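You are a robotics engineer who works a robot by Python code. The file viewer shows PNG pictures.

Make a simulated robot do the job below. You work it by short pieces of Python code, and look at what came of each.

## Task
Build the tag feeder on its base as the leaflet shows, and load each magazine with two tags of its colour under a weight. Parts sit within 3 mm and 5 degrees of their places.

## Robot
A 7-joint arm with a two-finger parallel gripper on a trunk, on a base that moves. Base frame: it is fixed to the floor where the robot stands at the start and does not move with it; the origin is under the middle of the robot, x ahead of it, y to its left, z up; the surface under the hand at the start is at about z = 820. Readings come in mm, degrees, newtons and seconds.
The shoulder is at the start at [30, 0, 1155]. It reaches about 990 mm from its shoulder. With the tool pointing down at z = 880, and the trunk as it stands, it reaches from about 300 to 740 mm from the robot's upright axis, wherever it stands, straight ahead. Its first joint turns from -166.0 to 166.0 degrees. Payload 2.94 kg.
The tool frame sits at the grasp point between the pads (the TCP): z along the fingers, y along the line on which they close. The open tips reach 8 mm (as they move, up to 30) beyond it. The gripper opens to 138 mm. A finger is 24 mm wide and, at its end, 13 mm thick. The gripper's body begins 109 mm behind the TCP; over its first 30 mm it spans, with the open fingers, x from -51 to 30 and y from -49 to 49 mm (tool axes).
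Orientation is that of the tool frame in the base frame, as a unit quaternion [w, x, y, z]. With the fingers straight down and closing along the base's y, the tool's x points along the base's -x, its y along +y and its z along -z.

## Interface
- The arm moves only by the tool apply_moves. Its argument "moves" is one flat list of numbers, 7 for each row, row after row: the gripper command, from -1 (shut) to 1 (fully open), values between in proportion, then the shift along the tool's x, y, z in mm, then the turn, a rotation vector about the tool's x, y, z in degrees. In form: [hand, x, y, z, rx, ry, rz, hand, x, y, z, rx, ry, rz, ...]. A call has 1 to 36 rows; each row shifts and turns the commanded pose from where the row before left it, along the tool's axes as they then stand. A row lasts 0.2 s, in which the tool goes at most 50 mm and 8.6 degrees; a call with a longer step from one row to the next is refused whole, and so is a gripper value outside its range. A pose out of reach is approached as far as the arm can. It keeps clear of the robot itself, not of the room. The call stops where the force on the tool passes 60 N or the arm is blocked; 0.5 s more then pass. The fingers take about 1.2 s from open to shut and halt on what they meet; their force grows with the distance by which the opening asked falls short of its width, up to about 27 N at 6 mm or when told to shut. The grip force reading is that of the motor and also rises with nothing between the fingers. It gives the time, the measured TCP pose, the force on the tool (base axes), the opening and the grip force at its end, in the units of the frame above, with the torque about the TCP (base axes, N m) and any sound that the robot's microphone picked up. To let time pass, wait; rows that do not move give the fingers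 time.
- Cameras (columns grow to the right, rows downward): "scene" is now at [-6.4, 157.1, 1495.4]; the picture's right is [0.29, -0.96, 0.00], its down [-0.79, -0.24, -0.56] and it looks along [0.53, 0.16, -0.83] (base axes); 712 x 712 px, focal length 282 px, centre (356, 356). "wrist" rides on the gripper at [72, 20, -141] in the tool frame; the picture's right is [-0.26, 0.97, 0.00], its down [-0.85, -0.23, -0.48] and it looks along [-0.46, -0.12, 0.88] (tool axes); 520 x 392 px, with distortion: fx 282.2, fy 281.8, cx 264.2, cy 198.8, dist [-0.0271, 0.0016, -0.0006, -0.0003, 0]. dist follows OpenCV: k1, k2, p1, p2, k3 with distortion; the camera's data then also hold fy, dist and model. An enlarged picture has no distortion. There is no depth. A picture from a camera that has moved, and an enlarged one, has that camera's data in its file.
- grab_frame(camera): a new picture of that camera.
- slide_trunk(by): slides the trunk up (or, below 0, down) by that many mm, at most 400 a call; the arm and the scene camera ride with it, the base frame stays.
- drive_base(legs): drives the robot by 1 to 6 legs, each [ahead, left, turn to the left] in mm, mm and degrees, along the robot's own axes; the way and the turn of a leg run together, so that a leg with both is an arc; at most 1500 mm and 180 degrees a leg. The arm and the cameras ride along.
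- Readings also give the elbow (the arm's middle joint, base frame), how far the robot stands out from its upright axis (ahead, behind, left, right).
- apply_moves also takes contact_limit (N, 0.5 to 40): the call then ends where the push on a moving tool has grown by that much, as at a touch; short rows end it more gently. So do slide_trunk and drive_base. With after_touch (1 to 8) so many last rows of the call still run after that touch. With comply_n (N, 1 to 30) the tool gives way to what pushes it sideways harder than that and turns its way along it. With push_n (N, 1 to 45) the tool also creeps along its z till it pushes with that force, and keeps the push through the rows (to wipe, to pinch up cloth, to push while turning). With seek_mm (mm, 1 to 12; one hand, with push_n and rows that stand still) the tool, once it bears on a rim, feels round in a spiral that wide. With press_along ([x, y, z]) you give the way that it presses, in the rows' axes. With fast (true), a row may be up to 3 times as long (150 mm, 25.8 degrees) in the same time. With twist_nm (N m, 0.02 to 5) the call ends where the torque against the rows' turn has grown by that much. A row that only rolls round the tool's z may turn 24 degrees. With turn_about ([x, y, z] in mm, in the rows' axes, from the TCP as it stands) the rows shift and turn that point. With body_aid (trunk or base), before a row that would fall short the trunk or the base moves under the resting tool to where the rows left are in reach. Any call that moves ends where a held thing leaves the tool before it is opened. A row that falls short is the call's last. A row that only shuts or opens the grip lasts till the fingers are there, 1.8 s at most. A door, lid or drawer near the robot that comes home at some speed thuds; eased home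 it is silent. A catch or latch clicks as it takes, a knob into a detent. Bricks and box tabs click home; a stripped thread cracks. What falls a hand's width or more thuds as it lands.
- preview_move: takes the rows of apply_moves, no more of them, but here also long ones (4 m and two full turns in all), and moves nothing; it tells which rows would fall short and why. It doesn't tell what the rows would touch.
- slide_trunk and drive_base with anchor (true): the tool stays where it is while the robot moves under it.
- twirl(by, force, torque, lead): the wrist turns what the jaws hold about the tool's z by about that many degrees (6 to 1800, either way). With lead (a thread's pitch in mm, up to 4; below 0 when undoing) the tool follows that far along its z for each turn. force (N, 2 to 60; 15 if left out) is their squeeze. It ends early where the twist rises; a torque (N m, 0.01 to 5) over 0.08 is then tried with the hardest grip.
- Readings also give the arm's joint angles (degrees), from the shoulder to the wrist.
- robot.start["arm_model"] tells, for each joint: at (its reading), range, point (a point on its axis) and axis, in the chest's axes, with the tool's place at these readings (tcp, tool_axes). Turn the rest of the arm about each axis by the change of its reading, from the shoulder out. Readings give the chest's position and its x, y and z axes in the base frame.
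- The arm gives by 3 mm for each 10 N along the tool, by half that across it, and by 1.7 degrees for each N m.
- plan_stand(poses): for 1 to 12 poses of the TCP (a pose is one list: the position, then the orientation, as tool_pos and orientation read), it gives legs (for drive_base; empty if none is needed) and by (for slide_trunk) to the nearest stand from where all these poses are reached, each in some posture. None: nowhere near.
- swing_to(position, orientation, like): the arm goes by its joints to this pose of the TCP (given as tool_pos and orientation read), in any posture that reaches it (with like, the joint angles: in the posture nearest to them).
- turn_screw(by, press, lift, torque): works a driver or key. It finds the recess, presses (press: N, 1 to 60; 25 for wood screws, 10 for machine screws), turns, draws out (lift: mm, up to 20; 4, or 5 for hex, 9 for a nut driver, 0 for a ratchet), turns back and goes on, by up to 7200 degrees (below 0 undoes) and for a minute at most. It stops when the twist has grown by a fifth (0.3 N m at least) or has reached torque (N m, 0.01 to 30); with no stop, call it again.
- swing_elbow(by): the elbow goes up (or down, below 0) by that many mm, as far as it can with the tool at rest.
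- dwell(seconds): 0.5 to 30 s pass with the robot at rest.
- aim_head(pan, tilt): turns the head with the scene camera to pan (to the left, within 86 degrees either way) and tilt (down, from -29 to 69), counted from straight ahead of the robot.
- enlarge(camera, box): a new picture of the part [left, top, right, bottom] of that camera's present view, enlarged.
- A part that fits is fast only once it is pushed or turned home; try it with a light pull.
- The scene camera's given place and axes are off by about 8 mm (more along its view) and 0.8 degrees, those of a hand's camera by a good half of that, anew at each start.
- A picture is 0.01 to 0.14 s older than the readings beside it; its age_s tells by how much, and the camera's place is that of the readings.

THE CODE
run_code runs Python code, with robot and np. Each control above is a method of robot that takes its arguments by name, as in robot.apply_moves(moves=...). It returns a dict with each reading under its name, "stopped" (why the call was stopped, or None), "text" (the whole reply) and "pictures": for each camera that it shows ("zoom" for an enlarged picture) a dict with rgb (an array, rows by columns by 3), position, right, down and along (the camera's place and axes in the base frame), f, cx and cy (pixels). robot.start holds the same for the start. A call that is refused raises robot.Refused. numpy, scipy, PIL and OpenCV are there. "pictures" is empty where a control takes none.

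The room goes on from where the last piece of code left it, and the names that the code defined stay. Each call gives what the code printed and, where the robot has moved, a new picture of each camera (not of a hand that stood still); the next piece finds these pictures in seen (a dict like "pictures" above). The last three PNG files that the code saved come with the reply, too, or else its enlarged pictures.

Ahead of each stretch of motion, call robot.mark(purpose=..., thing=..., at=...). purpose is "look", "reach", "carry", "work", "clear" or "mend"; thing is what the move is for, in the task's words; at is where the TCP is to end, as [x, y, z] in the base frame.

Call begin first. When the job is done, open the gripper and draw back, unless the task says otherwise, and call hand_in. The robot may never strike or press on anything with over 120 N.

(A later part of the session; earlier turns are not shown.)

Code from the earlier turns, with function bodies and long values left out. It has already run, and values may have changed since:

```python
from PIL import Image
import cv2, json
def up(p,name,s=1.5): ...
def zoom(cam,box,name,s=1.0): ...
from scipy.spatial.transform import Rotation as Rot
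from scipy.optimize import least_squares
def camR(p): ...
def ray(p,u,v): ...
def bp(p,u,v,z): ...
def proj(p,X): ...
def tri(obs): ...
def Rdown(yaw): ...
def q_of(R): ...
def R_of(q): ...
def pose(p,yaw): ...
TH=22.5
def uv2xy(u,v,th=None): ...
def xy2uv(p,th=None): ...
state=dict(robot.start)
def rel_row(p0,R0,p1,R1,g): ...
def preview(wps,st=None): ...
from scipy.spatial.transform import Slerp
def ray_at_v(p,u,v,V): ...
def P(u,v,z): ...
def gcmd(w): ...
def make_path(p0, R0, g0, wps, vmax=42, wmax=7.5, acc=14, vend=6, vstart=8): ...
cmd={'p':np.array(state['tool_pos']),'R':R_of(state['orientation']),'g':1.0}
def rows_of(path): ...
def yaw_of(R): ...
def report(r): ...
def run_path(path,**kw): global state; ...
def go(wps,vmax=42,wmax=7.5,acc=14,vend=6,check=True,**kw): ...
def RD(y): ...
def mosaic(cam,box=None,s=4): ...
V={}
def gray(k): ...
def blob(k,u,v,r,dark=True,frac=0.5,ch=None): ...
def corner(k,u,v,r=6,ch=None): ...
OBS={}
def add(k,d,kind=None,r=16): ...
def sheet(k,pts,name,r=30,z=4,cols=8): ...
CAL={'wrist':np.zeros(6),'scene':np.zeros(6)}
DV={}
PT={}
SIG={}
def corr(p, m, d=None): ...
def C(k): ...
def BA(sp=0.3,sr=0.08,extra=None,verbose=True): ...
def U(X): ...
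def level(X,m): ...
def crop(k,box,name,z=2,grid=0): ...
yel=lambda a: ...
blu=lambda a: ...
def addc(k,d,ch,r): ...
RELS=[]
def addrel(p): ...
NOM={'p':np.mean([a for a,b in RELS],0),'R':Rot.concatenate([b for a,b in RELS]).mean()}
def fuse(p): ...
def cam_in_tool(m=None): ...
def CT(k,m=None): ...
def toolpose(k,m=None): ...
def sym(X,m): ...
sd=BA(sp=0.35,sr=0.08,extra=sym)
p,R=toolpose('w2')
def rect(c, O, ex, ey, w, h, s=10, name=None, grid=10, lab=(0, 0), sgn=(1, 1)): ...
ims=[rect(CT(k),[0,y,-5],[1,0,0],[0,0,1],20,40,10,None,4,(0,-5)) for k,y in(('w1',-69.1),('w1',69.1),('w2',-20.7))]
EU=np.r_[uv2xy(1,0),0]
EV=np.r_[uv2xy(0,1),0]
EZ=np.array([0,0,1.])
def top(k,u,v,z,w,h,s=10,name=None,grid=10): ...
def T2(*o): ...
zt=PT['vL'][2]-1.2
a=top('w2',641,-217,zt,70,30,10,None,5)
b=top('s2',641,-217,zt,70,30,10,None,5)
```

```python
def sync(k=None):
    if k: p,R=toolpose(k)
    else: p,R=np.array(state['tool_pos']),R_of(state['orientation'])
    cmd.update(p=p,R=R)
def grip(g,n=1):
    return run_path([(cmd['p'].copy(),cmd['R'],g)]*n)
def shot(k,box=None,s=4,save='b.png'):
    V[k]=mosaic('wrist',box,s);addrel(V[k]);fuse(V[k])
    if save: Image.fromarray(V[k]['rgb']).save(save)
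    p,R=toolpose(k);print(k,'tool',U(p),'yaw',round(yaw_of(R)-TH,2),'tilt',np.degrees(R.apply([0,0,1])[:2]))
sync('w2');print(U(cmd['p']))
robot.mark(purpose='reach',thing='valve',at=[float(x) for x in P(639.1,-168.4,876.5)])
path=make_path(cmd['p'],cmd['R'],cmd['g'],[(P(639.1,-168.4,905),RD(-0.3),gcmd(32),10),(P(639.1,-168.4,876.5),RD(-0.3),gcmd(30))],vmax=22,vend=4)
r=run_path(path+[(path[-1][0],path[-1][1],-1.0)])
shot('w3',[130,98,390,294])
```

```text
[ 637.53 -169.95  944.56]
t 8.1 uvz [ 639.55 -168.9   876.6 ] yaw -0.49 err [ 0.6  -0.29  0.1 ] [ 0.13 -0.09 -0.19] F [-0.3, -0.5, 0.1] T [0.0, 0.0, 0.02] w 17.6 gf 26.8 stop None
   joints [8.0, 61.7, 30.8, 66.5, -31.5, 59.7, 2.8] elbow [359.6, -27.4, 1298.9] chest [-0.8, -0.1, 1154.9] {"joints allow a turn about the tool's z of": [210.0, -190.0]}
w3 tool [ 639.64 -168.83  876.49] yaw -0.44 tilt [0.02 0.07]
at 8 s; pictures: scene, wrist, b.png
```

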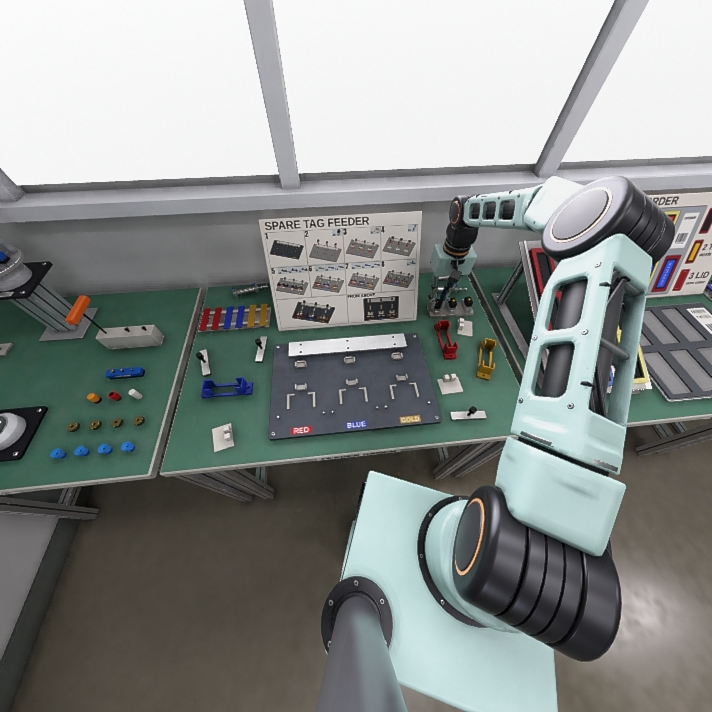

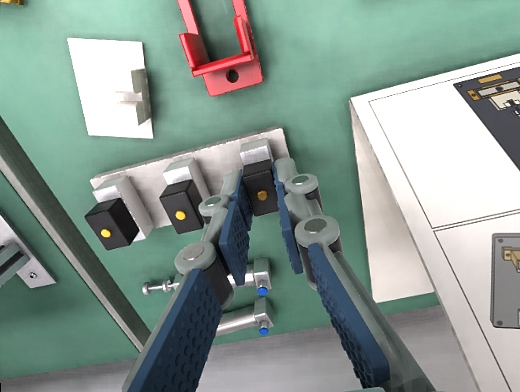

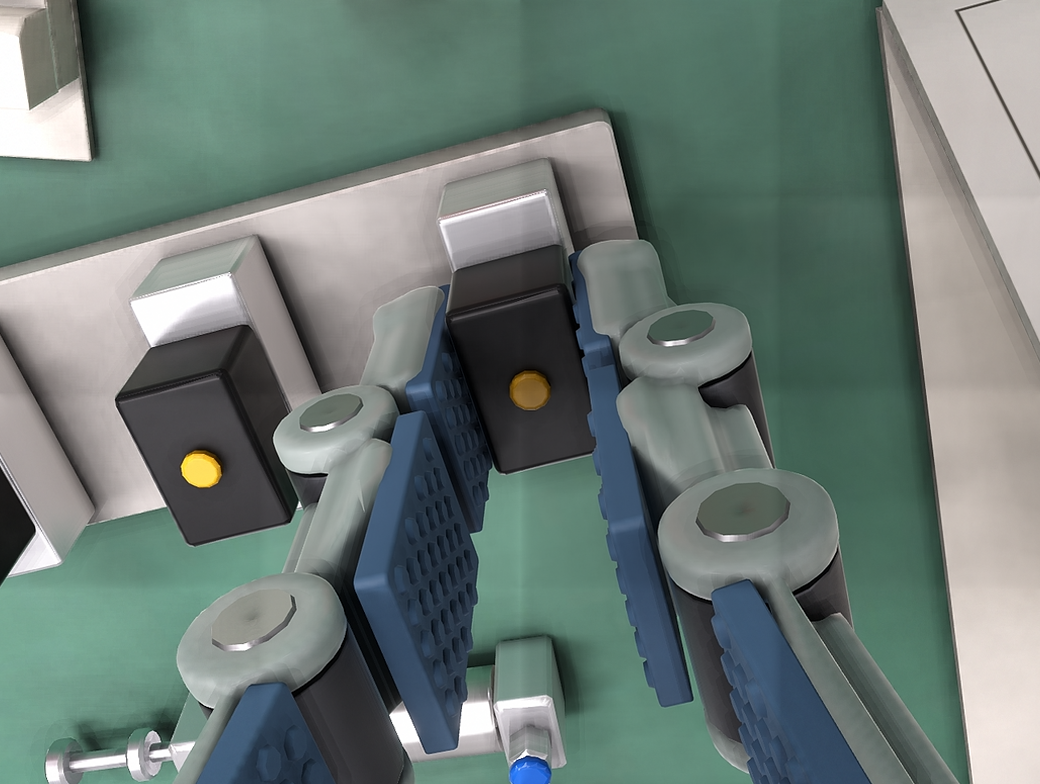

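```python
addc('w3',dict(vM=(201,468),vL=(530,390)),yel,30)
add('w3',dict(lfR=(958,11)))
sd=BA(sp=0.35,sr=0.08,extra=sym)
p,R=toolpose('w3');print(U(p),yaw_of(R)-TH,'dot in tool',R.inv().apply(PT['vL']-p))
DOT=R.inv().apply(PT['vL']-p)
sync('w3')
tg=(PT['hRn']+PT['hRf'])/2;print(U(tg))
robot.mark(purpose='carry',thing='valve',at=[float(x) for x in tg+[0,0,38]])
c=U(cmd['p'])
r=go([(P(c[0],c[1],c[2]+14),cmd['R'],-1)],vmax=8,vend=8,contact_limit=15)
if not r['stopped']:
    t=U(tg)
    r=go([(P(c[0],c[1],935),cmd['R'],-1,25),(P(555,-135,950),RD(-0.37),-1,70),(P(t[0],t[1]-20,945),RD(-0.37),-1,60),(P(t[0],t[1],905),RD(-0.37),-1)],vend=5)
    shot('w4')
```

```text
wrist [ 0.29 -0.13  0.57 -0.04  0.12  0.01] +- [0.64 2.58 3.32 0.1  0.11 0.1 ] 
scene [-2.97 -5.98  0.97 -0.38  0.64  0.32] +- [1.46 3.04 3.39 0.15 0.12 0.1 ] cost 28.8
s0 [-0.    0.08  0.02 -0.01  0.01  0.  ] rms 0.37 0.48 worst rTL 2.2
s2 [ 0.01 -0.07 -0.02  0.01 -0.   -0.01] rms 0.25 0.32 worst f3 0.8
w0 [ 0.02 -0.03  0.24  0.02 -0.02 -0.  ] rms 0.44 0.57 worst rTL 1.6
w1 [-0.04  0.03 -0.65  0.04  0.02 -0.  ] rms 0.25 0.36 worst lfM 1.1
w2 [ 0.04 -0.09  0.24 -0.06 -0.03 -0.04] rms 0.16 0.19 worst vM 0.7
w3 [-0.03  0.09  0.02  0.    0.01  0.04] rms 0.07 0.41 worst vM 0.5
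[ 639.63 -168.67  876.5 ] -0.4004258352967369 dot in tool [ 0.52 -0.04  0.4 ]
[526.89 248.65 852.43]
t 9.2 uvz [ 640.2  -169.93  889.8 ] yaw -0.49 err [ 1.01 -0.94 -0.7 ] [ 0.06 -0.08 -0.09] F [0.3, 0.2, -1.0] T [0.01, 0.02, 0.01] w 17.6 gf 27.0 stop None
   joints [8.1, 60.5, 31.1, 66.4, -30.9, 61.0, 2.5] elbow [359.1, -28.2, 1302.9] chest [-0.7, -0.1, 1154.9] {"joints allow a turn about the tool's z of": [210.0, -190.0]}
t 12.6 uvz [526.55 247.11 902.2 ] yaw -0.49 err [ 0.27 -1.55 -2.8 ] [-0.2  -0.16 -0.12] F [-0.6, 0.0, -0.4] T [-0.01, 0.02, -0.03] w 17.6 gf 27.5 stop None
   joints [-28.3, 50.0, 33.2, 86.9, -32.1, 52.8, 49.7] elbow [281.1, 157.4, 1364.6] chest [-0.7, 0.5, 1155.3] {"joints allow a turn about the tool's z of": [180.0, -240.0]}
w4 tool [526.13 247.65 903.56] yaw -0.4 tilt [ 0.12 -0.18]
at 13 s; pictures: scene, wrist
```

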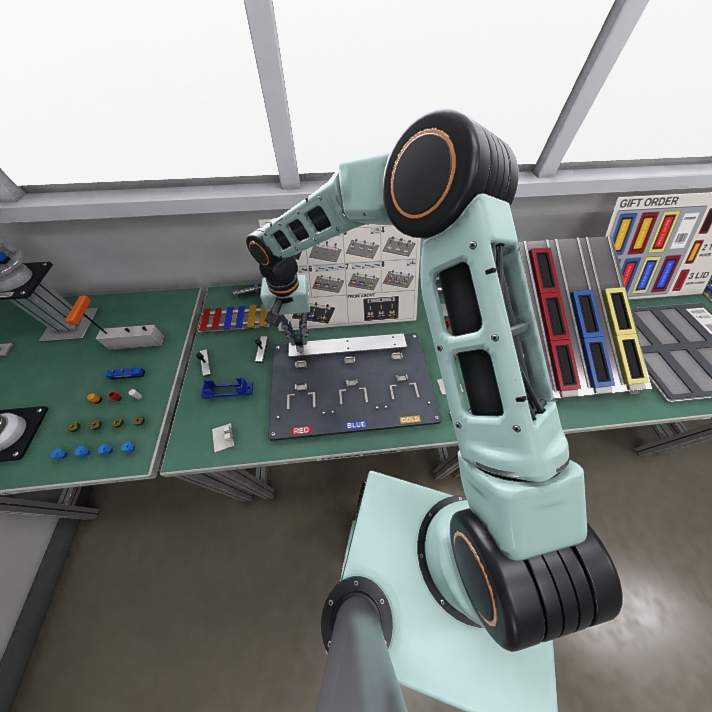

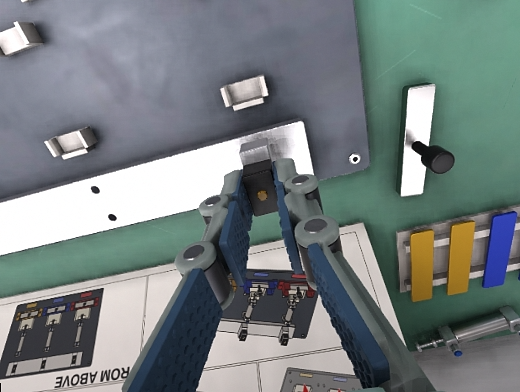

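View /workdir/runs/start0/b.png

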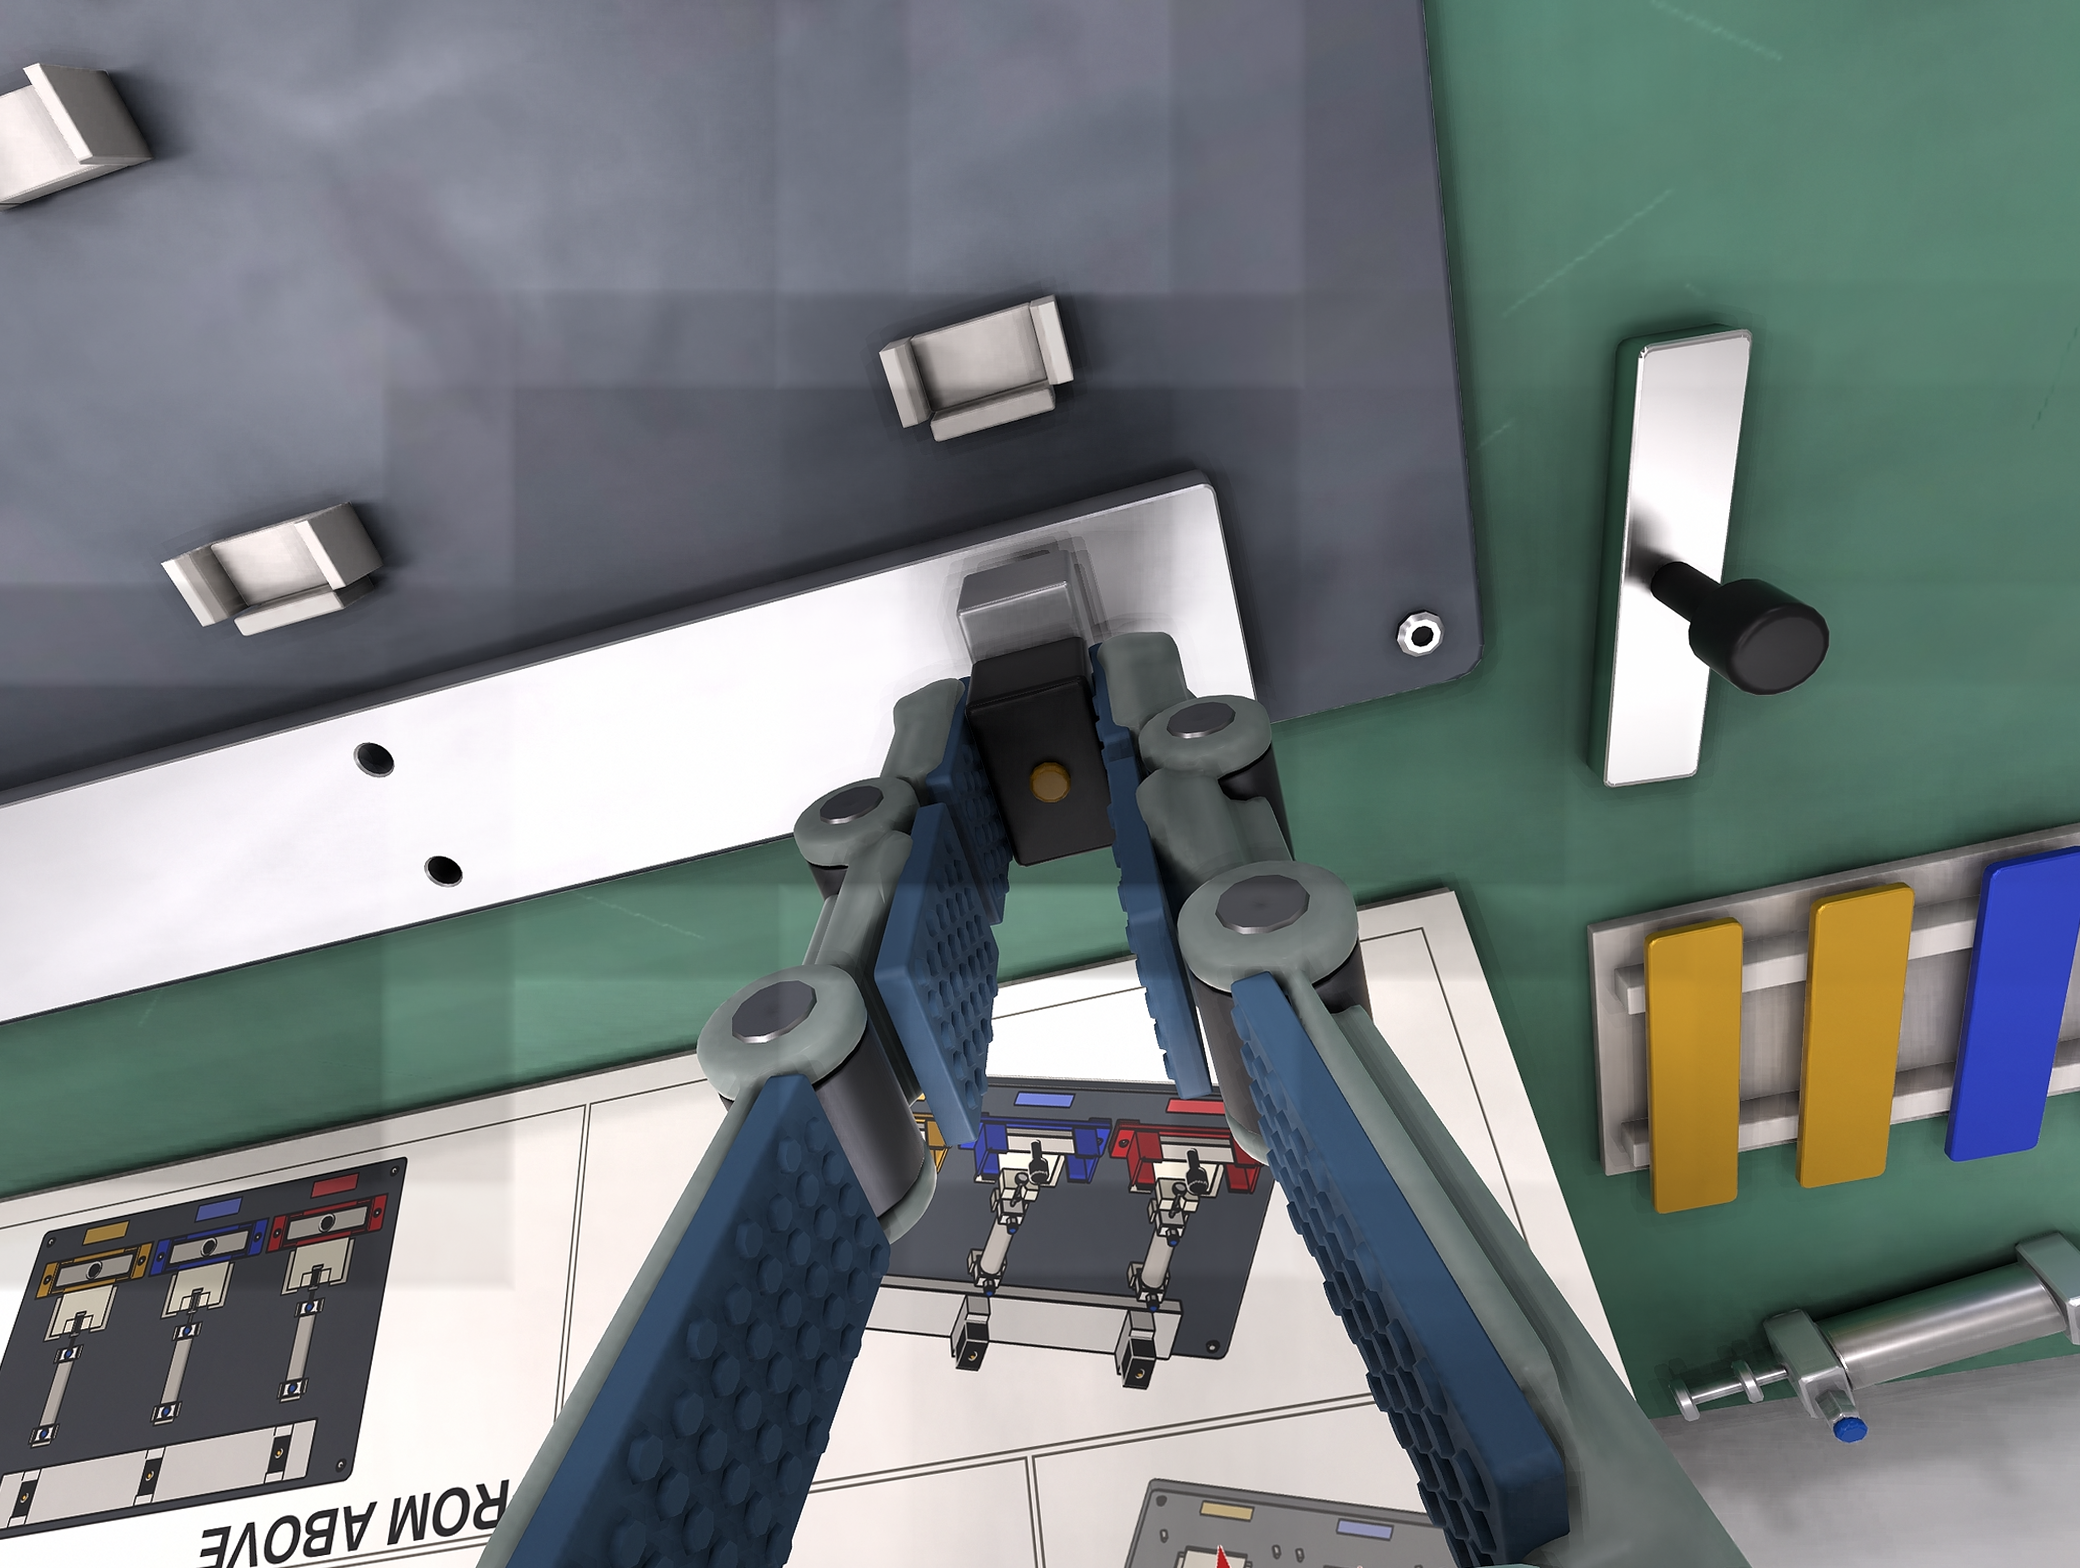

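```python
add('w4',dict(hBn=(374,759),hBf=(443,871)),'dark',30)
add('w4',dict(sBL=(1422,636)),'dark',13)
add('w4',dict(lfL=(1422.5,927),lfM=(587,1104.5)))
add('w0',dict(lfL=(1451.3,1205.4),lfM=(1111.5,1369),lfR=(829,1504.6)));add('w1',dict(lfL=(1688.5,1015),lfM=(1096.3,1130.3),lfR=(571.7,1231.3)))
add('s0',dict(lfL=(669,470.4),lfM=(1070.3,439),lfR=(1461,409)));add('s2',dict(lfM=(410.6,739),lfR=(801.3,708.7)))
addc('w4',dict(cLf=(1850,1428)),blu,24)
sheet('w4',{n:a for (kk,n),a in OBS.items() if kk=='w4'},'c.png',32,3)
sd=BA(sp=0.4,sr=0.08,extra=sym)
p,R=toolpose('w3');DOT=R.inv().apply(PT['vL']-p);print(DOT,yaw_of(R)-TH)
p,R=toolpose('w4');tg=(PT['hRn']+PT['hRf'])/2
print('tool',U(p),yaw_of(R)-TH,np.degrees(R.apply([0,0,1])[:2]),'valve foot',U(p+R.apply(DOT+[0,0,37.5])),'target',U(tg))
for n in ['vL','vM','vR','hRn','hRf','hBn','hBf','hGn','hGf','cLf']: print(n,U(PT[n]))
```

```text
wrist [ 0.07 -0.37  0.61 -0.02  0.1  -0.02] +- [0.6  2.43 3.3  0.09 0.09 0.08] 
scene [-2.79 -6.35  0.66 -0.45  0.65  0.29] +- [1.46 2.87 3.33 0.13 0.11 0.09] cost 26.6
s0 [-0.    0.1   0.03 -0.01  0.01 -0.  ] rms 0.36 0.47 worst rTL 2.1
s2 [ 0.01 -0.09 -0.02  0.01 -0.   -0.  ] rms 0.25 0.3 worst lfR2 0.9
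w0 [-0.06 -0.05  0.26  0.01 -0.02 -0.01] rms 0.44 0.56 worst rTL 1.5
w1 [-0.1   0.   -0.69  0.03  0.04  0.  ] rms 0.19 0.28 worst bBR 0.8
w2 [ 0.02 -0.06  0.22 -0.05 -0.02 -0.04] rms 0.17 0.2 worst vM 0.7
w3 [-0.08  0.13  0.01  0.01  0.02  0.03] rms 0.08 0.35 worst vM 0.4
w4 [ 0.2  -0.01  0.05 -0.   -0.03  0.01] rms 0.12 0.25 worst lfM 0.4
[ 0.77 -0.27  0.71] -0.410271962646938
tool [526.37 247.55 903.64] -0.39247645002884113 [ 0.14 -0.18] valve foot [525.65 247.14 865.43] target [526.31 248.45 852.08]
vL [ 638.83 -168.87  875.77]
vM [ 638.49 -218.86  875.98]
vR [ 638.4  -268.87  875.65]
hRn [513.3  248.52 852.08]
hRf [539.31 248.38 852.08]
hBn [512.62 116.62 852.06]
hBf [538.52 116.54 852.06]
hGn [511.81 -15.29 852.07]
hGf [537.84 -15.45 852.08]
cLf [794.74 395.34 858.84]
at 13 s; pictures: c.png
```

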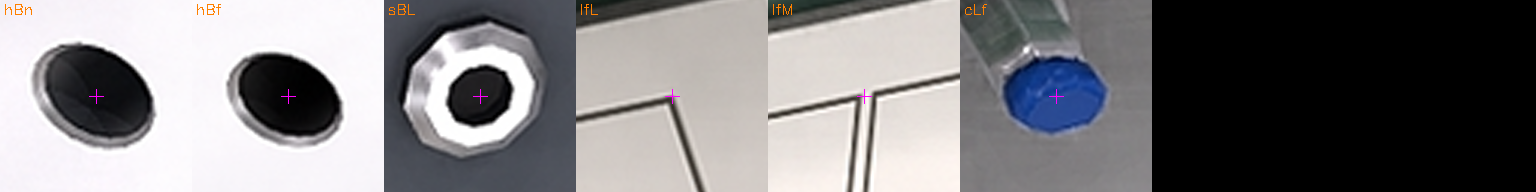

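```python
def line(p1,step,R1=None,g=None,p0=None,R0=None):
    p0=cmd['p'] if p0 is None else p0;R0=cmd['R'] if R0 is None else R0;R1=R0 if R1 is None else R1;g=cmd['g'] if g is None else g
    n=max(1,int(np.ceil(np.linalg.norm(p1-p0)/step)));sl=Slerp([0,1],Rot.concatenate([R0,R1]))
    return [(p0+(p1-p0)*(i+1)/n,sl([(i+1)/n])[0],g) for i in range(n)]
sync('w4')
foot=cmd['p']+cmd['R'].apply(DOT+[0,0,37.5]);seat=cmd['p']+(tg-foot);print(U(seat))
a=seat+[0,0,10.5]
r=run_path(line(a,2)+line(seat-[0,0,2.5],2,p0=a),contact_limit=8)
print(r['text'])
```

```text
[527.03 248.87 890.29]
t 14.8 uvz [525.8  248.72 895.6 ] yaw -0.49 err [-1.08 -0.61  7.81] [-0.02 -0.01 -0.09] F [0.8, -0.6, -0.3] T [-0.03, -0.03, -0.02] w 17.6 gf 27.1 stop stopped in row 8: the force on the tool changed by as much as was asked; the commanded pose now lies on the row's line, as far along as the tool got
   joints [-28.7, 50.8, 32.6, 86.6, -32.3, 52.2, 49.8] elbow [282.9, 157.8, 1361.3] chest [-0.8, 0.4, 1155.3] {"joints allow a turn about the tool's z of": [180.0, -240.0], 'stopped in row 8': "the force on the tool changed by as much as was asked; the commanded pose now lies on the row's line, as far along as the tool got"}
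time_s: 14.8
tool_pos: [390.6, 431.0, 895.6]
orientation: [0.001, -0.191, 0.982, -0.002]
ft_force: [0.8, -0.6, -0.3]
torque: [-0.03, -0.03, -0.02]
width: 17.6
grip_force: 27.1
joint angles: [-28.7, 50.8, 32.6, 86.6, -32.3, 52.2, 49.8]
elbow: [282.9, 157.8, 1361.3]
joints allow a turn about the tool's z of: [180.0, -240.0]
trunk travel left (down, up): [-375.0, 78.0]
robot x, y, heading: [1.0, 1.1, -0.1]
stands out: [444.0, 283.0, 488.0, 283.0]
chest position: [-0.8, 0.4, 1155.3]
chest axes: [[1.0, 0.0, 0.0], [0.0, 1.0, 0.0], [0.0, 0.0, 1.0]]
head pan, tilt: [16.7, 56.1]
stopped in row 8: the force on the tool changed by as much as was asked; the commanded pose now lies on the row's line, as far along as the tool got
at 15 s; pictures: scene, wrist
```

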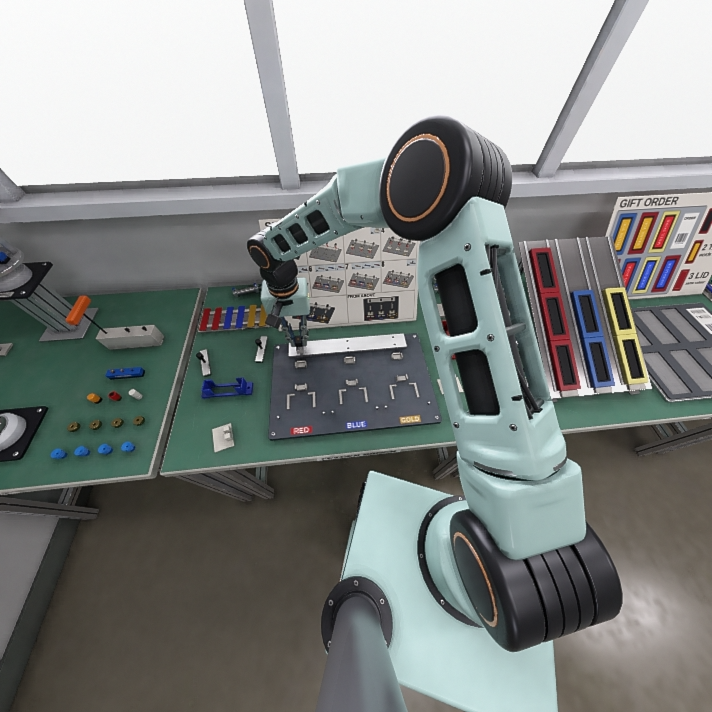

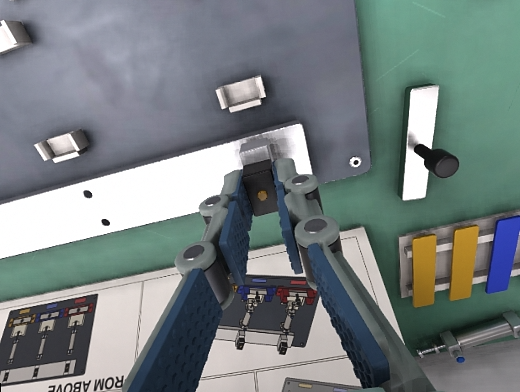

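```python
LN=-EU*np.cos(np.radians(30))+EZ*np.sin(np.radians(30))
def patch(c,X,n,half,s):
    ex=-EV;ey=np.cross(ex,n);ey/=np.linalg.norm(ey)
    im=rect(c,X,ex,ey,half,half,s,None,0);return im,ex,ey
def locate(k,X,ref,Xr=None,n=EZ,half=4.5,search=3.5,s=8,cref=None):
    # where the patch round Xr in view ref lies in view k
    Xr=X if Xr is None else Xr
    a,ex,ey=patch(cref or C(ref),Xr,n,half,s);b,_,_=patch(C(k),X,n,half+search,s)
    a=cv2.GaussianBlur(a.astype(np.float32),(0,0),1.2);b=cv2.GaussianBlur(b.astype(np.float32),(0,0),1.2)
    m=cv2.matchTemplate(b,a,cv2.TM_CCOEFF_NORMED);j,i=np.unravel_index(m.argmax(),m.shape)
    if not(0<i<m.shape[1]-1 and 0<j<m.shape[0]-1): return None,0
    dx=.5*(m[j,i-1]-m[j,i+1])/(m[j,i-1]-2*m[j,i]+m[j,i+1]);dy=.5*(m[j-1,i]-m[j+1,i])/(m[j-1,i]-2*m[j,i]+m[j+1,i])
    return X+ex*((i+dx)/s-search)+ey*((j+dy)/s-search),float(m.max())
def inview(k,X,mg=40):
    c=C(k);u,v=proj(c,X)[0];h,w=c['rgb'].shape[:2];return (np.array(X)-c['position'])@c['along']>30 and mg<u<w-mg and mg<v<h-mg
def track(k,names=None,thr=0.9,search=3.5):
    got=[]
    for n in (names or list(PT)):
        if (k,n) in OBS or n in GONE or n not in PT or not inview(k,PT[n]): continue
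        d=PT[n]-C(k)['position'];dist=np.linalg.norm(d);d/=dist
        refs=[kk for kk,nn in OBS if nn==n and kk!=k and inview(kk,PT[n],25)]
        if not refs: continue
        def cost(kk):
            e=PT[n]-C(kk)['position'];l=np.linalg.norm(e);return np.arccos(np.clip(e@d/l,-1,1))+0.4*max(0,np.log(l/C(kk)['f']/(dist/C(k)['f'])))
        ref=min(refs,key=cost);nn=LN if n.startswith('lf') else EZ
        o,dr=ray(C(ref),*OBS[(ref,n)]);Xr=o+dr*((PT[n]-o)@nn)/(dr@nn)
        X,sc=locate(k,PT[n],ref,Xr,nn,search=search)
        if sc>thr: OBS[(k,n)]=tuple(proj(C(k),X)[0]);got.append((n,round(sc,2),round(float(np.linalg.norm(X-PT[n])),1)))
    print(k,'tracked',got)
GONE={'f1','f2','f3','f4','vL'}
def pnp(k,sp=0.45,sr=0.09):
    ns=[n for kk,n in OBS if kk==k and n in PT];X=np.array([PT[n] for n in ns]);uv=np.array([OBS[(k,n)] for n in ns])
    sg=np.array([SIG.get((k,n),SIG.get(n,0.8)) for n in ns])[:,None]*1.3
    if not ns: print('no features');return
    f=lambda d:np.r_[d[:3]/sp,d[3:]/sr,((proj(corr(V[k],CAL[V[k]['cam']],d),X)-uv)/sg).ravel()]
    DV[k]=least_squares(f,np.zeros(6),loss='soft_l1',f_scale=1.5).x
    e=np.linalg.norm(proj(C(k),X)-uv,axis=1);print(k,'DV',DV[k],'err',dict(zip(ns,e.round(1).tolist())))
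    if V[k]['cam']=='wrist':
        p,R=toolpose(k);print(k,'tool',U(p),'yaw',round(yaw_of(R)-TH,2),'tilt',np.degrees(np.r_[xy2uv(R.apply([0,0,1]))]))
shot('w5');track('w5');pnp('w5')
print('dot',blob('w5',1050,782,30,False,.5,yel),blob('w4',1050,782,30,False,.5,yel),np.array(OBS[('w3','vL')])+[520,392])
p,R=toolpose('w5');print('valve foot',U(p+R.apply(DOT+[0,0,37.5])),'target',U(tg))
zs=zoom('scene',[280,325,325,370],'z1.png',1.2)
crop('w5',[850,450,1300,900],'z2.png',2)
```

```text
w5 tool [526.01 249.37 895.67] yaw -0.45 tilt [ 0.13 -0.2 ]
w5 tracked [('hBf', 1.0, 1.5), ('hBn', 1.0, 1.4), ('lfL', 0.99, 1.3), ('lfM', 0.99, 1.4), ('sBL', 0.99, 1.2), ('cLf', 0.99, 2.4)]
w5 DV [ 0.79  0.09  0.22  0.02 -0.09  0.03] err {'hBf': 0.4, 'hBn': 0.1, 'lfL': 0.4, 'lfM': 0.6, 'sBL': 0.2, 'cLf': 0.5}
w5 tool [527.01 249.15 896.02] yaw -0.42 tilt [ 0.13 -0.25]
dot (1050.0984680716442, 782.4532816606638) (1050.0943380700064, 782.4781892260758) [1049.75  782.44]
valve foot [526.33 248.72 857.8 ] target [526.31 248.45 852.08]
at 15 s; pictures: z1.png, z2.png
```

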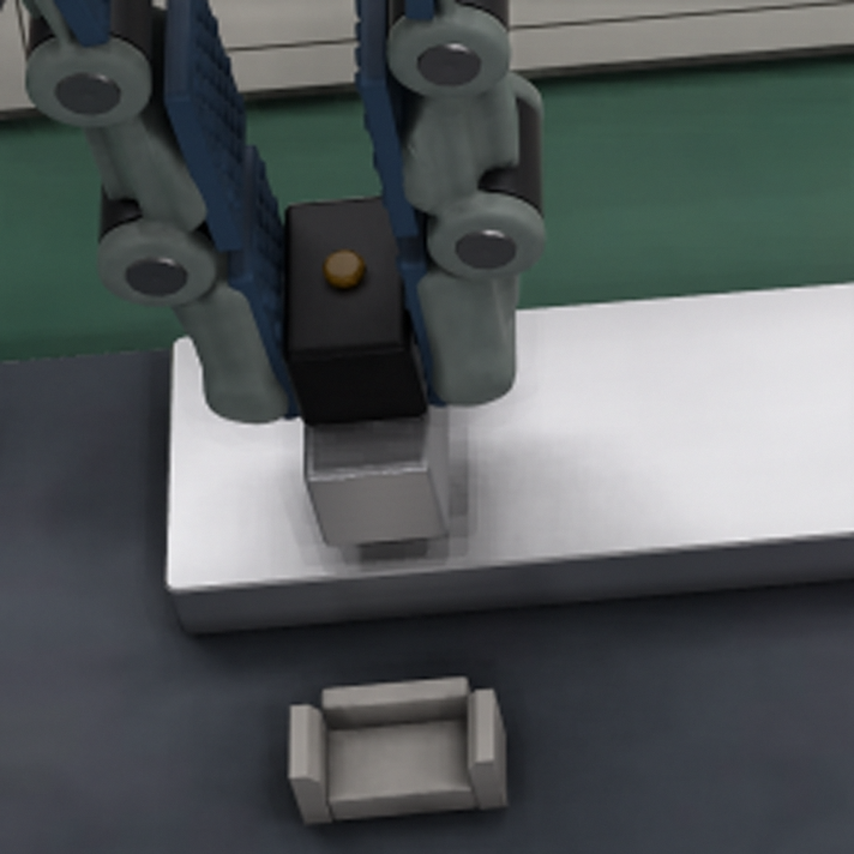

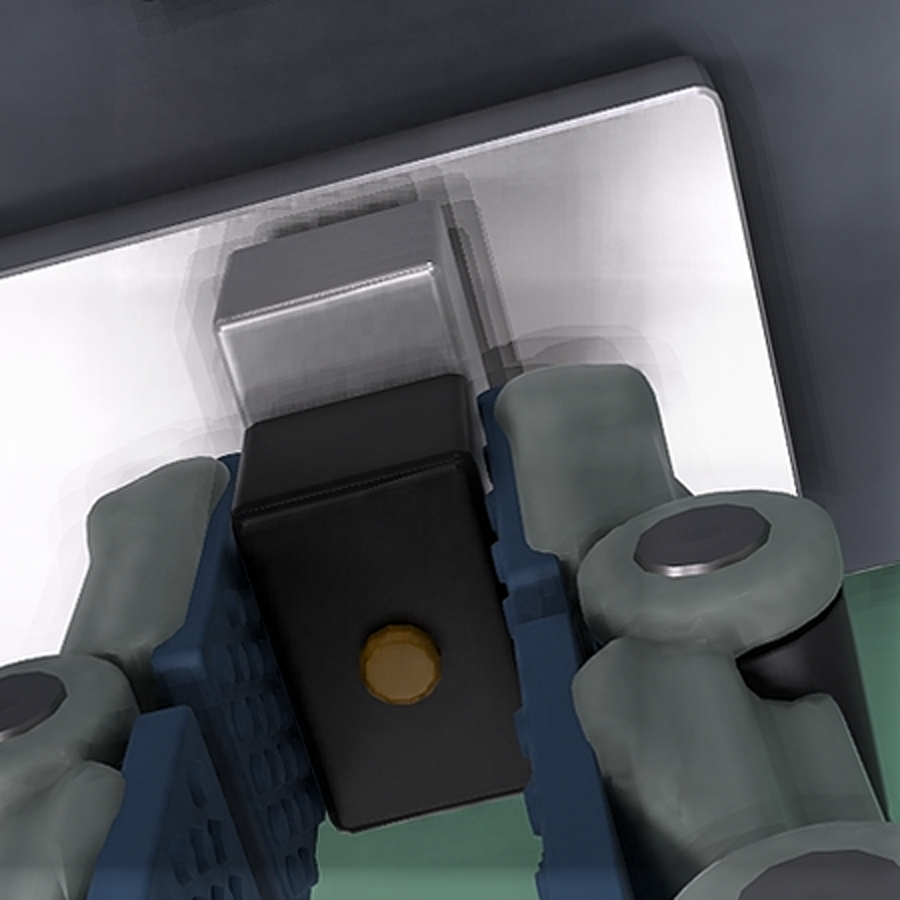

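```python
sync('w5')
robot.mark(purpose='work',thing='valve',at=[float(x) for x in seat])
r=run_path([(cmd['p'].copy(),cmd['R'],-1)]*6,push_n=20)
print(r['text'])
```

```text
t 16.1 uvz [525.87 249.66 889.  ] yaw -0.35 err [-1.25  0.03 -7.02] [-0.03  0.06  0.06] F [0.1, -3.5, 18.5] T [-0.17, 0.23, -0.03] w 17.6 gf 27.2 stop None
   joints [-29.1, 51.6, 32.2, 86.3, -32.5, 51.7, 49.8] elbow [282.7, 163.8, 1354.1] chest [-1.1, -0.6, 1155.3] {'mean force': [-0.59, -2.09, 11.87], "joints allow a turn about the tool's z of": [180.0, -240.0], 'heard': 'snap'}
time_s: 16.1
tool_pos: [390.3, 431.9, 889.0]
orientation: [0.001, -0.192, 0.981, -0.002]
ft_force: [0.1, -3.5, 18.5]
mean force: [-0.59, -2.09, 11.87]
torque: [-0.17, 0.23, -0.03]
width: 17.6
grip_force: 27.2
joint angles: [-29.1, 51.6, 32.2, 86.3, -32.5, 51.7, 49.8]
elbow: [282.7, 163.8, 1354.1]
joints allow a turn about the tool's z of: [180.0, -240.0]
trunk travel left (down, up): [-375.0, 78.0]
robot x, y, heading: [1.0, 1.1, -0.1]
stands out: [444.0, 283.0, 488.0, 283.0]
chest position: [-1.1, -0.6, 1155.3]
chest axes: [[1.0, 0.0, 0.0012], [0.0, 1.0, 0.0016], [-0.0012, -0.0016, 1.0]]
head pan, tilt: [16.7, 56.1]
heard: snap
at 16 s; pictures: scene, wrist
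```

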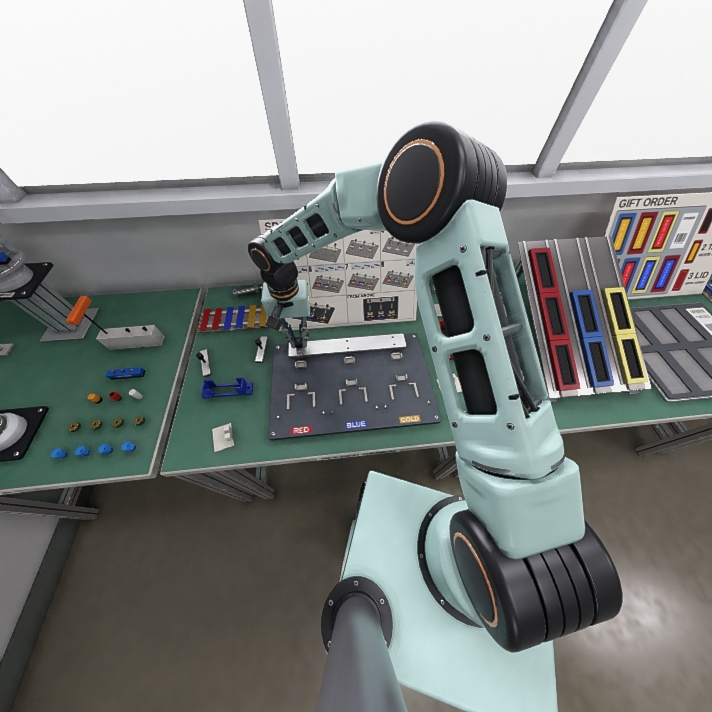

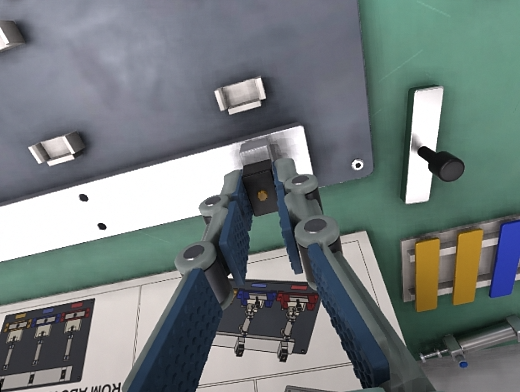

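```python
def fz(r): return (r.get('mean force') or r['ft_force'])[2]
def nudge(dz,g=None,still=0):
    p=cmd['p']+[0,0,dz];pa=line(p,3.5,g=g);return run_path(pa+[pa[-1]]*still)
z0=state['tool_pos'][2]
r=nudge(4.0);f1=r['ft_force'][2]
k=(18.5-f1)/4.0;print('N per mm',k)
d=float(np.clip((f1+5)/max(k,2.5),0,5));print(d)
r=nudge(d,still=2)
```

```text
t 16.7 uvz [525.91 249.75 889.  ] yaw -0.35 err [ -1.25   0.13 -11.02] [-0.03  0.06  0.06] F [-0.6, -2.1, 10.3] T [-0.09, 0.1, -0.01] w 17.6 gf 26.8 stop None
   joints [-29.2, 51.5, 32.1, 86.4, -32.4, 51.7, 49.8] elbow [284.7, 163.3, 1358.4] chest [-0.7, -0.2, 1155.1] {"joints allow a turn about the tool's z of": [180.0, -240.0]}
N per mm 2.05
5.0
t 17.6 uvz [525.91 249.75 889.1 ] yaw -0.35 err [ -1.25   0.13 -15.92] [-0.03  0.06  0.06] F [0.7, -1.5, 0.0] T [-0.08, -0.02, 0.01] w 17.6 gf 26.6 stop None
   joints [-29.2, 51.3, 32.1, 86.5, -32.3, 51.7, 49.9] elbow [280.2, 160.6, 1356.1] chest [-0.5, -0.3, 1154.2] {'mean force': [0.33, -2.32, 0.72], "joints allow a turn about the tool's z of": [180.0, -240.0]}
at 18 s; pictures: scene, wrist
```

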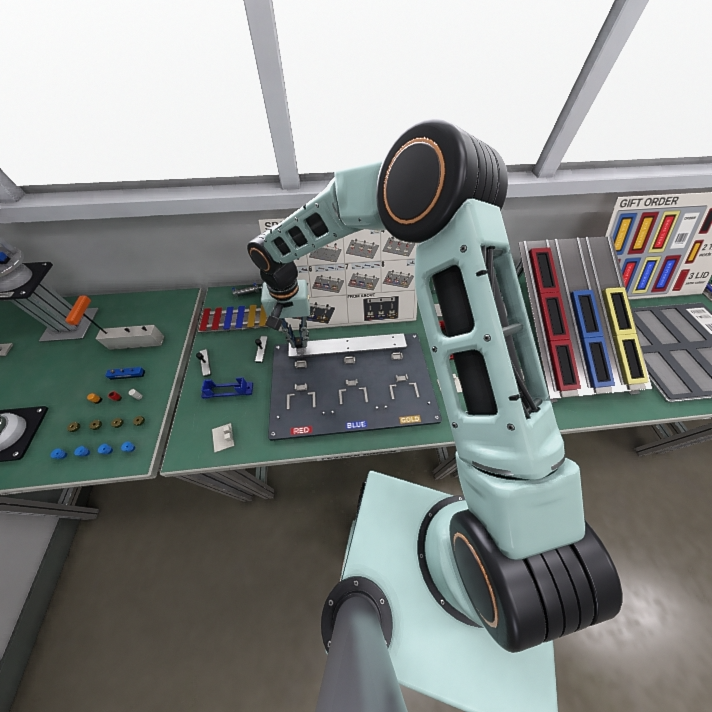

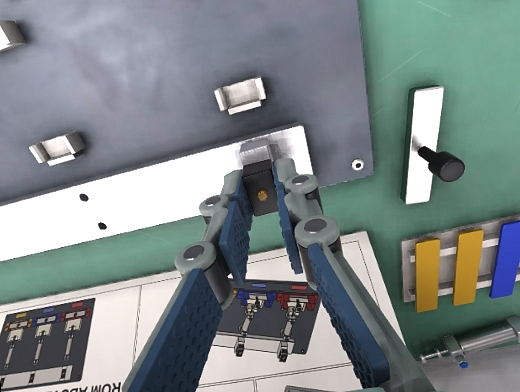

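```python
r=nudge(2.5,still=2)
shot('w6',[60,100,400,250],save='b.png');track('w6');pnp('w6')
print('dot',blob('w6',1050-240,782-400,30,False,.5,yel))
p,R=toolpose('w6');print('valve foot',U(p+R.apply(DOT+[0,0,37.5])),'target',U(tg))
```

```text
t 18.3 uvz [525.95 249.85 889.1 ] yaw -0.49 err [ -1.25   0.23 -18.42] [-0.14  0.04 -0.07] F [0.9, -3.2, -5.3] T [-0.08, -0.04, 0.01] w 17.6 gf 26.8 stop None
   joints [-29.3, 51.3, 32.0, 86.6, -32.3, 51.7, 49.9] elbow [283.7, 163.3, 1358.2] chest [-0.3, -0.1, 1154.3] {'mean force': [0.41, -2.44, -4.68], "joints allow a turn about the tool's z of": [180.0, -240.0]}
w6 tool [527.12 249.62 889.94] yaw -0.47 tilt [ 0.19 -0.26]
w6 tracked [('hBf', 1.0, 1.3), ('hBn', 1.0, 1.2), ('sBL', 0.99, 0.4)]
w6 DV [ 0.03 -0.24  0.45 -0.08 -0.04  0.03] err {'hBf': 0.5, 'hBn': 0.2, 'sBL': 0.4}
w6 tool [527.08 249.2  890.43] yaw -0.44 tilt [ 0.08 -0.41]
dot (810.1707146596236, 382.5921322403851)
valve foot [526.37 248.66 852.22] target [526.31 248.45 852.08]
at 18 s; pictures: scene, wrist, b.png
```

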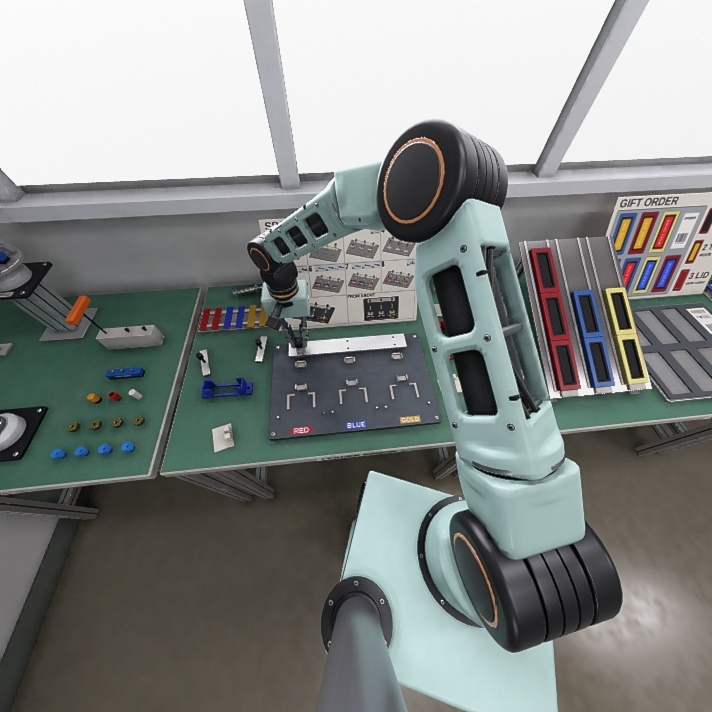

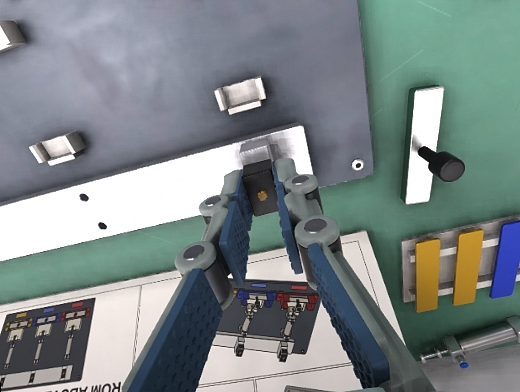

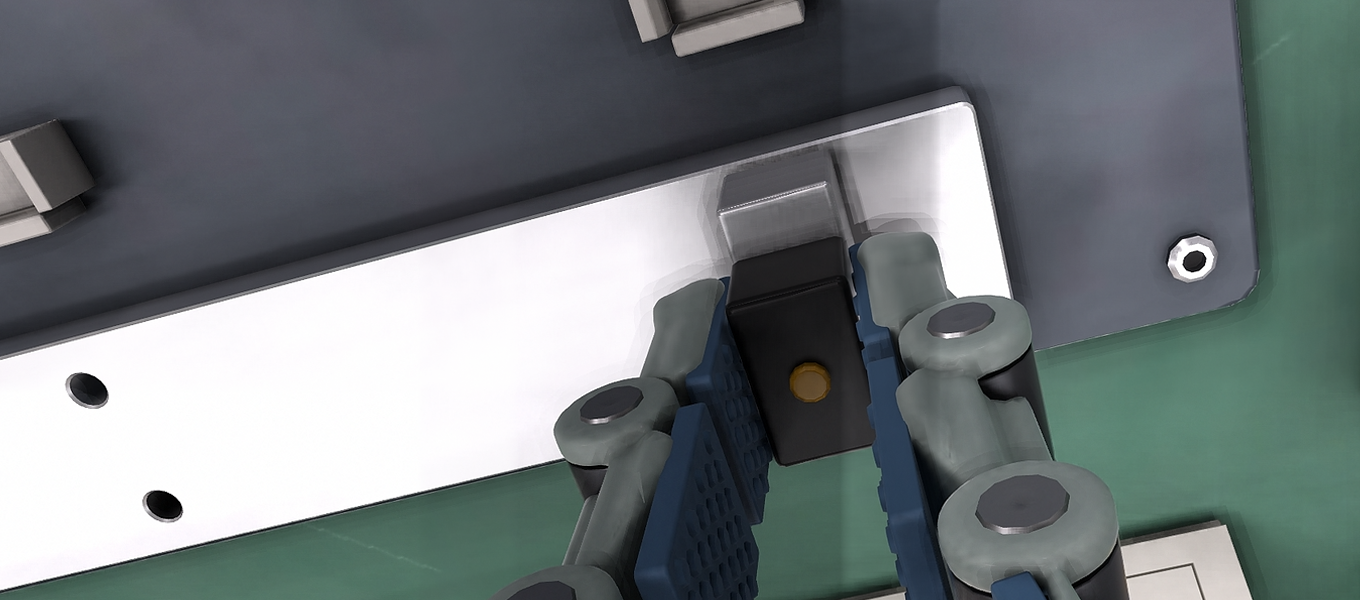

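```python
def light(k):
    # pose from the readings alone
    p=dict(state['pictures']['wrist']);p.update(cam='wrist',tp=np.array(state['tool_pos']),tR=R_of(state['orientation']),width=state['width']);V[k]=p;fuse(p)
    p_,R=toolpose(k);print(k,'tool',U(p_),'yaw',round(yaw_of(R)-TH,2))
def at(X): return [float(x) for x in X]
sync('w6');cmd['p']=cmd['p']+[0,0.5,2.4]
robot.mark(purpose='clear',thing='valve',at=at(cmd['p']+[0,0,45]))
grip(gcmd(32))
c=U(cmd['p']);g=U(PT['vM']);gz=g[2]+0.7
robot.mark(purpose='reach',thing='valve',at=at(P(g[0],g[1],gz)))
r=go([(P(c[0],c[1],935),RD(-0.4),gcmd(32),20),(P(550,-120,945),RD(-0.3),gcmd(32),90),(P(g[0],g[1],930),RD(-0.3),gcmd(32),25),(P(g[0],g[1],gz+26),RD(-0.3),gcmd(32))])
shot('w7',[60,60,420,290]);track('w7',['vM','vR','lfR','pA1','pA2','pA3','lfR2']);pnp('w7')
```

```text
t 19.3 uvz [525.97 250.16 889.3 ] yaw -0.24 err [-1.4  -0.04 -3.53] [0.14 0.08 0.2 ] F [-0.5, -0.6, 0.0] T [-0.02, 0.02, 0.0] w 31.8 gf 0.0 stop None
   joints [-29.2, 51.3, 32.1, 86.6, -32.2, 51.6, 49.8] elbow [283.7, 163.3, 1358.2] chest [-0.6, -0.2, 1154.4] {'mean force': [-0.1, -0.55, 0.09], "joints allow a turn about the tool's z of": [180.0, -240.0]}
t 23.0 uvz [ 639.49 -217.91  899.8 ] yaw -0.35 err [ 0.56  1.26 -2.88] [ 0.22  0.04 -0.05] F [0.3, 0.1, -0.4] T [-0.02, -0.02, 0.01] w 31.8 gf 0.0 stop None
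   joints [10.9, 61.9, 30.4, 60.9, -29.4, 64.1, -3.8] elbow [358.8, -47.3, 1299.1] chest [-0.6, -0.2, 1154.0] {"joints allow a turn about the tool's z of": [210.0, -180.0]}
w7 tool [ 639.81 -218.18  900.51] yaw -0.42 tilt [-0.09  0.31]
w7 tracked [('vM', 0.98, 0.1), ('vR', 0.98, 0.3), ('pA2', 1.0, 0.3)]
w7 DV [ 0.13  0.08 -0.13  0.02 -0.01  0.01] err {'vM': 0.8, 'vR': 0.4, 'pA2': 0.3}
w7 tool [ 640.01 -218.11  900.4 ] yaw -0.41 tilt [0.06 0.34]
at 23 s; pictures: scene, wrist, b.png
```

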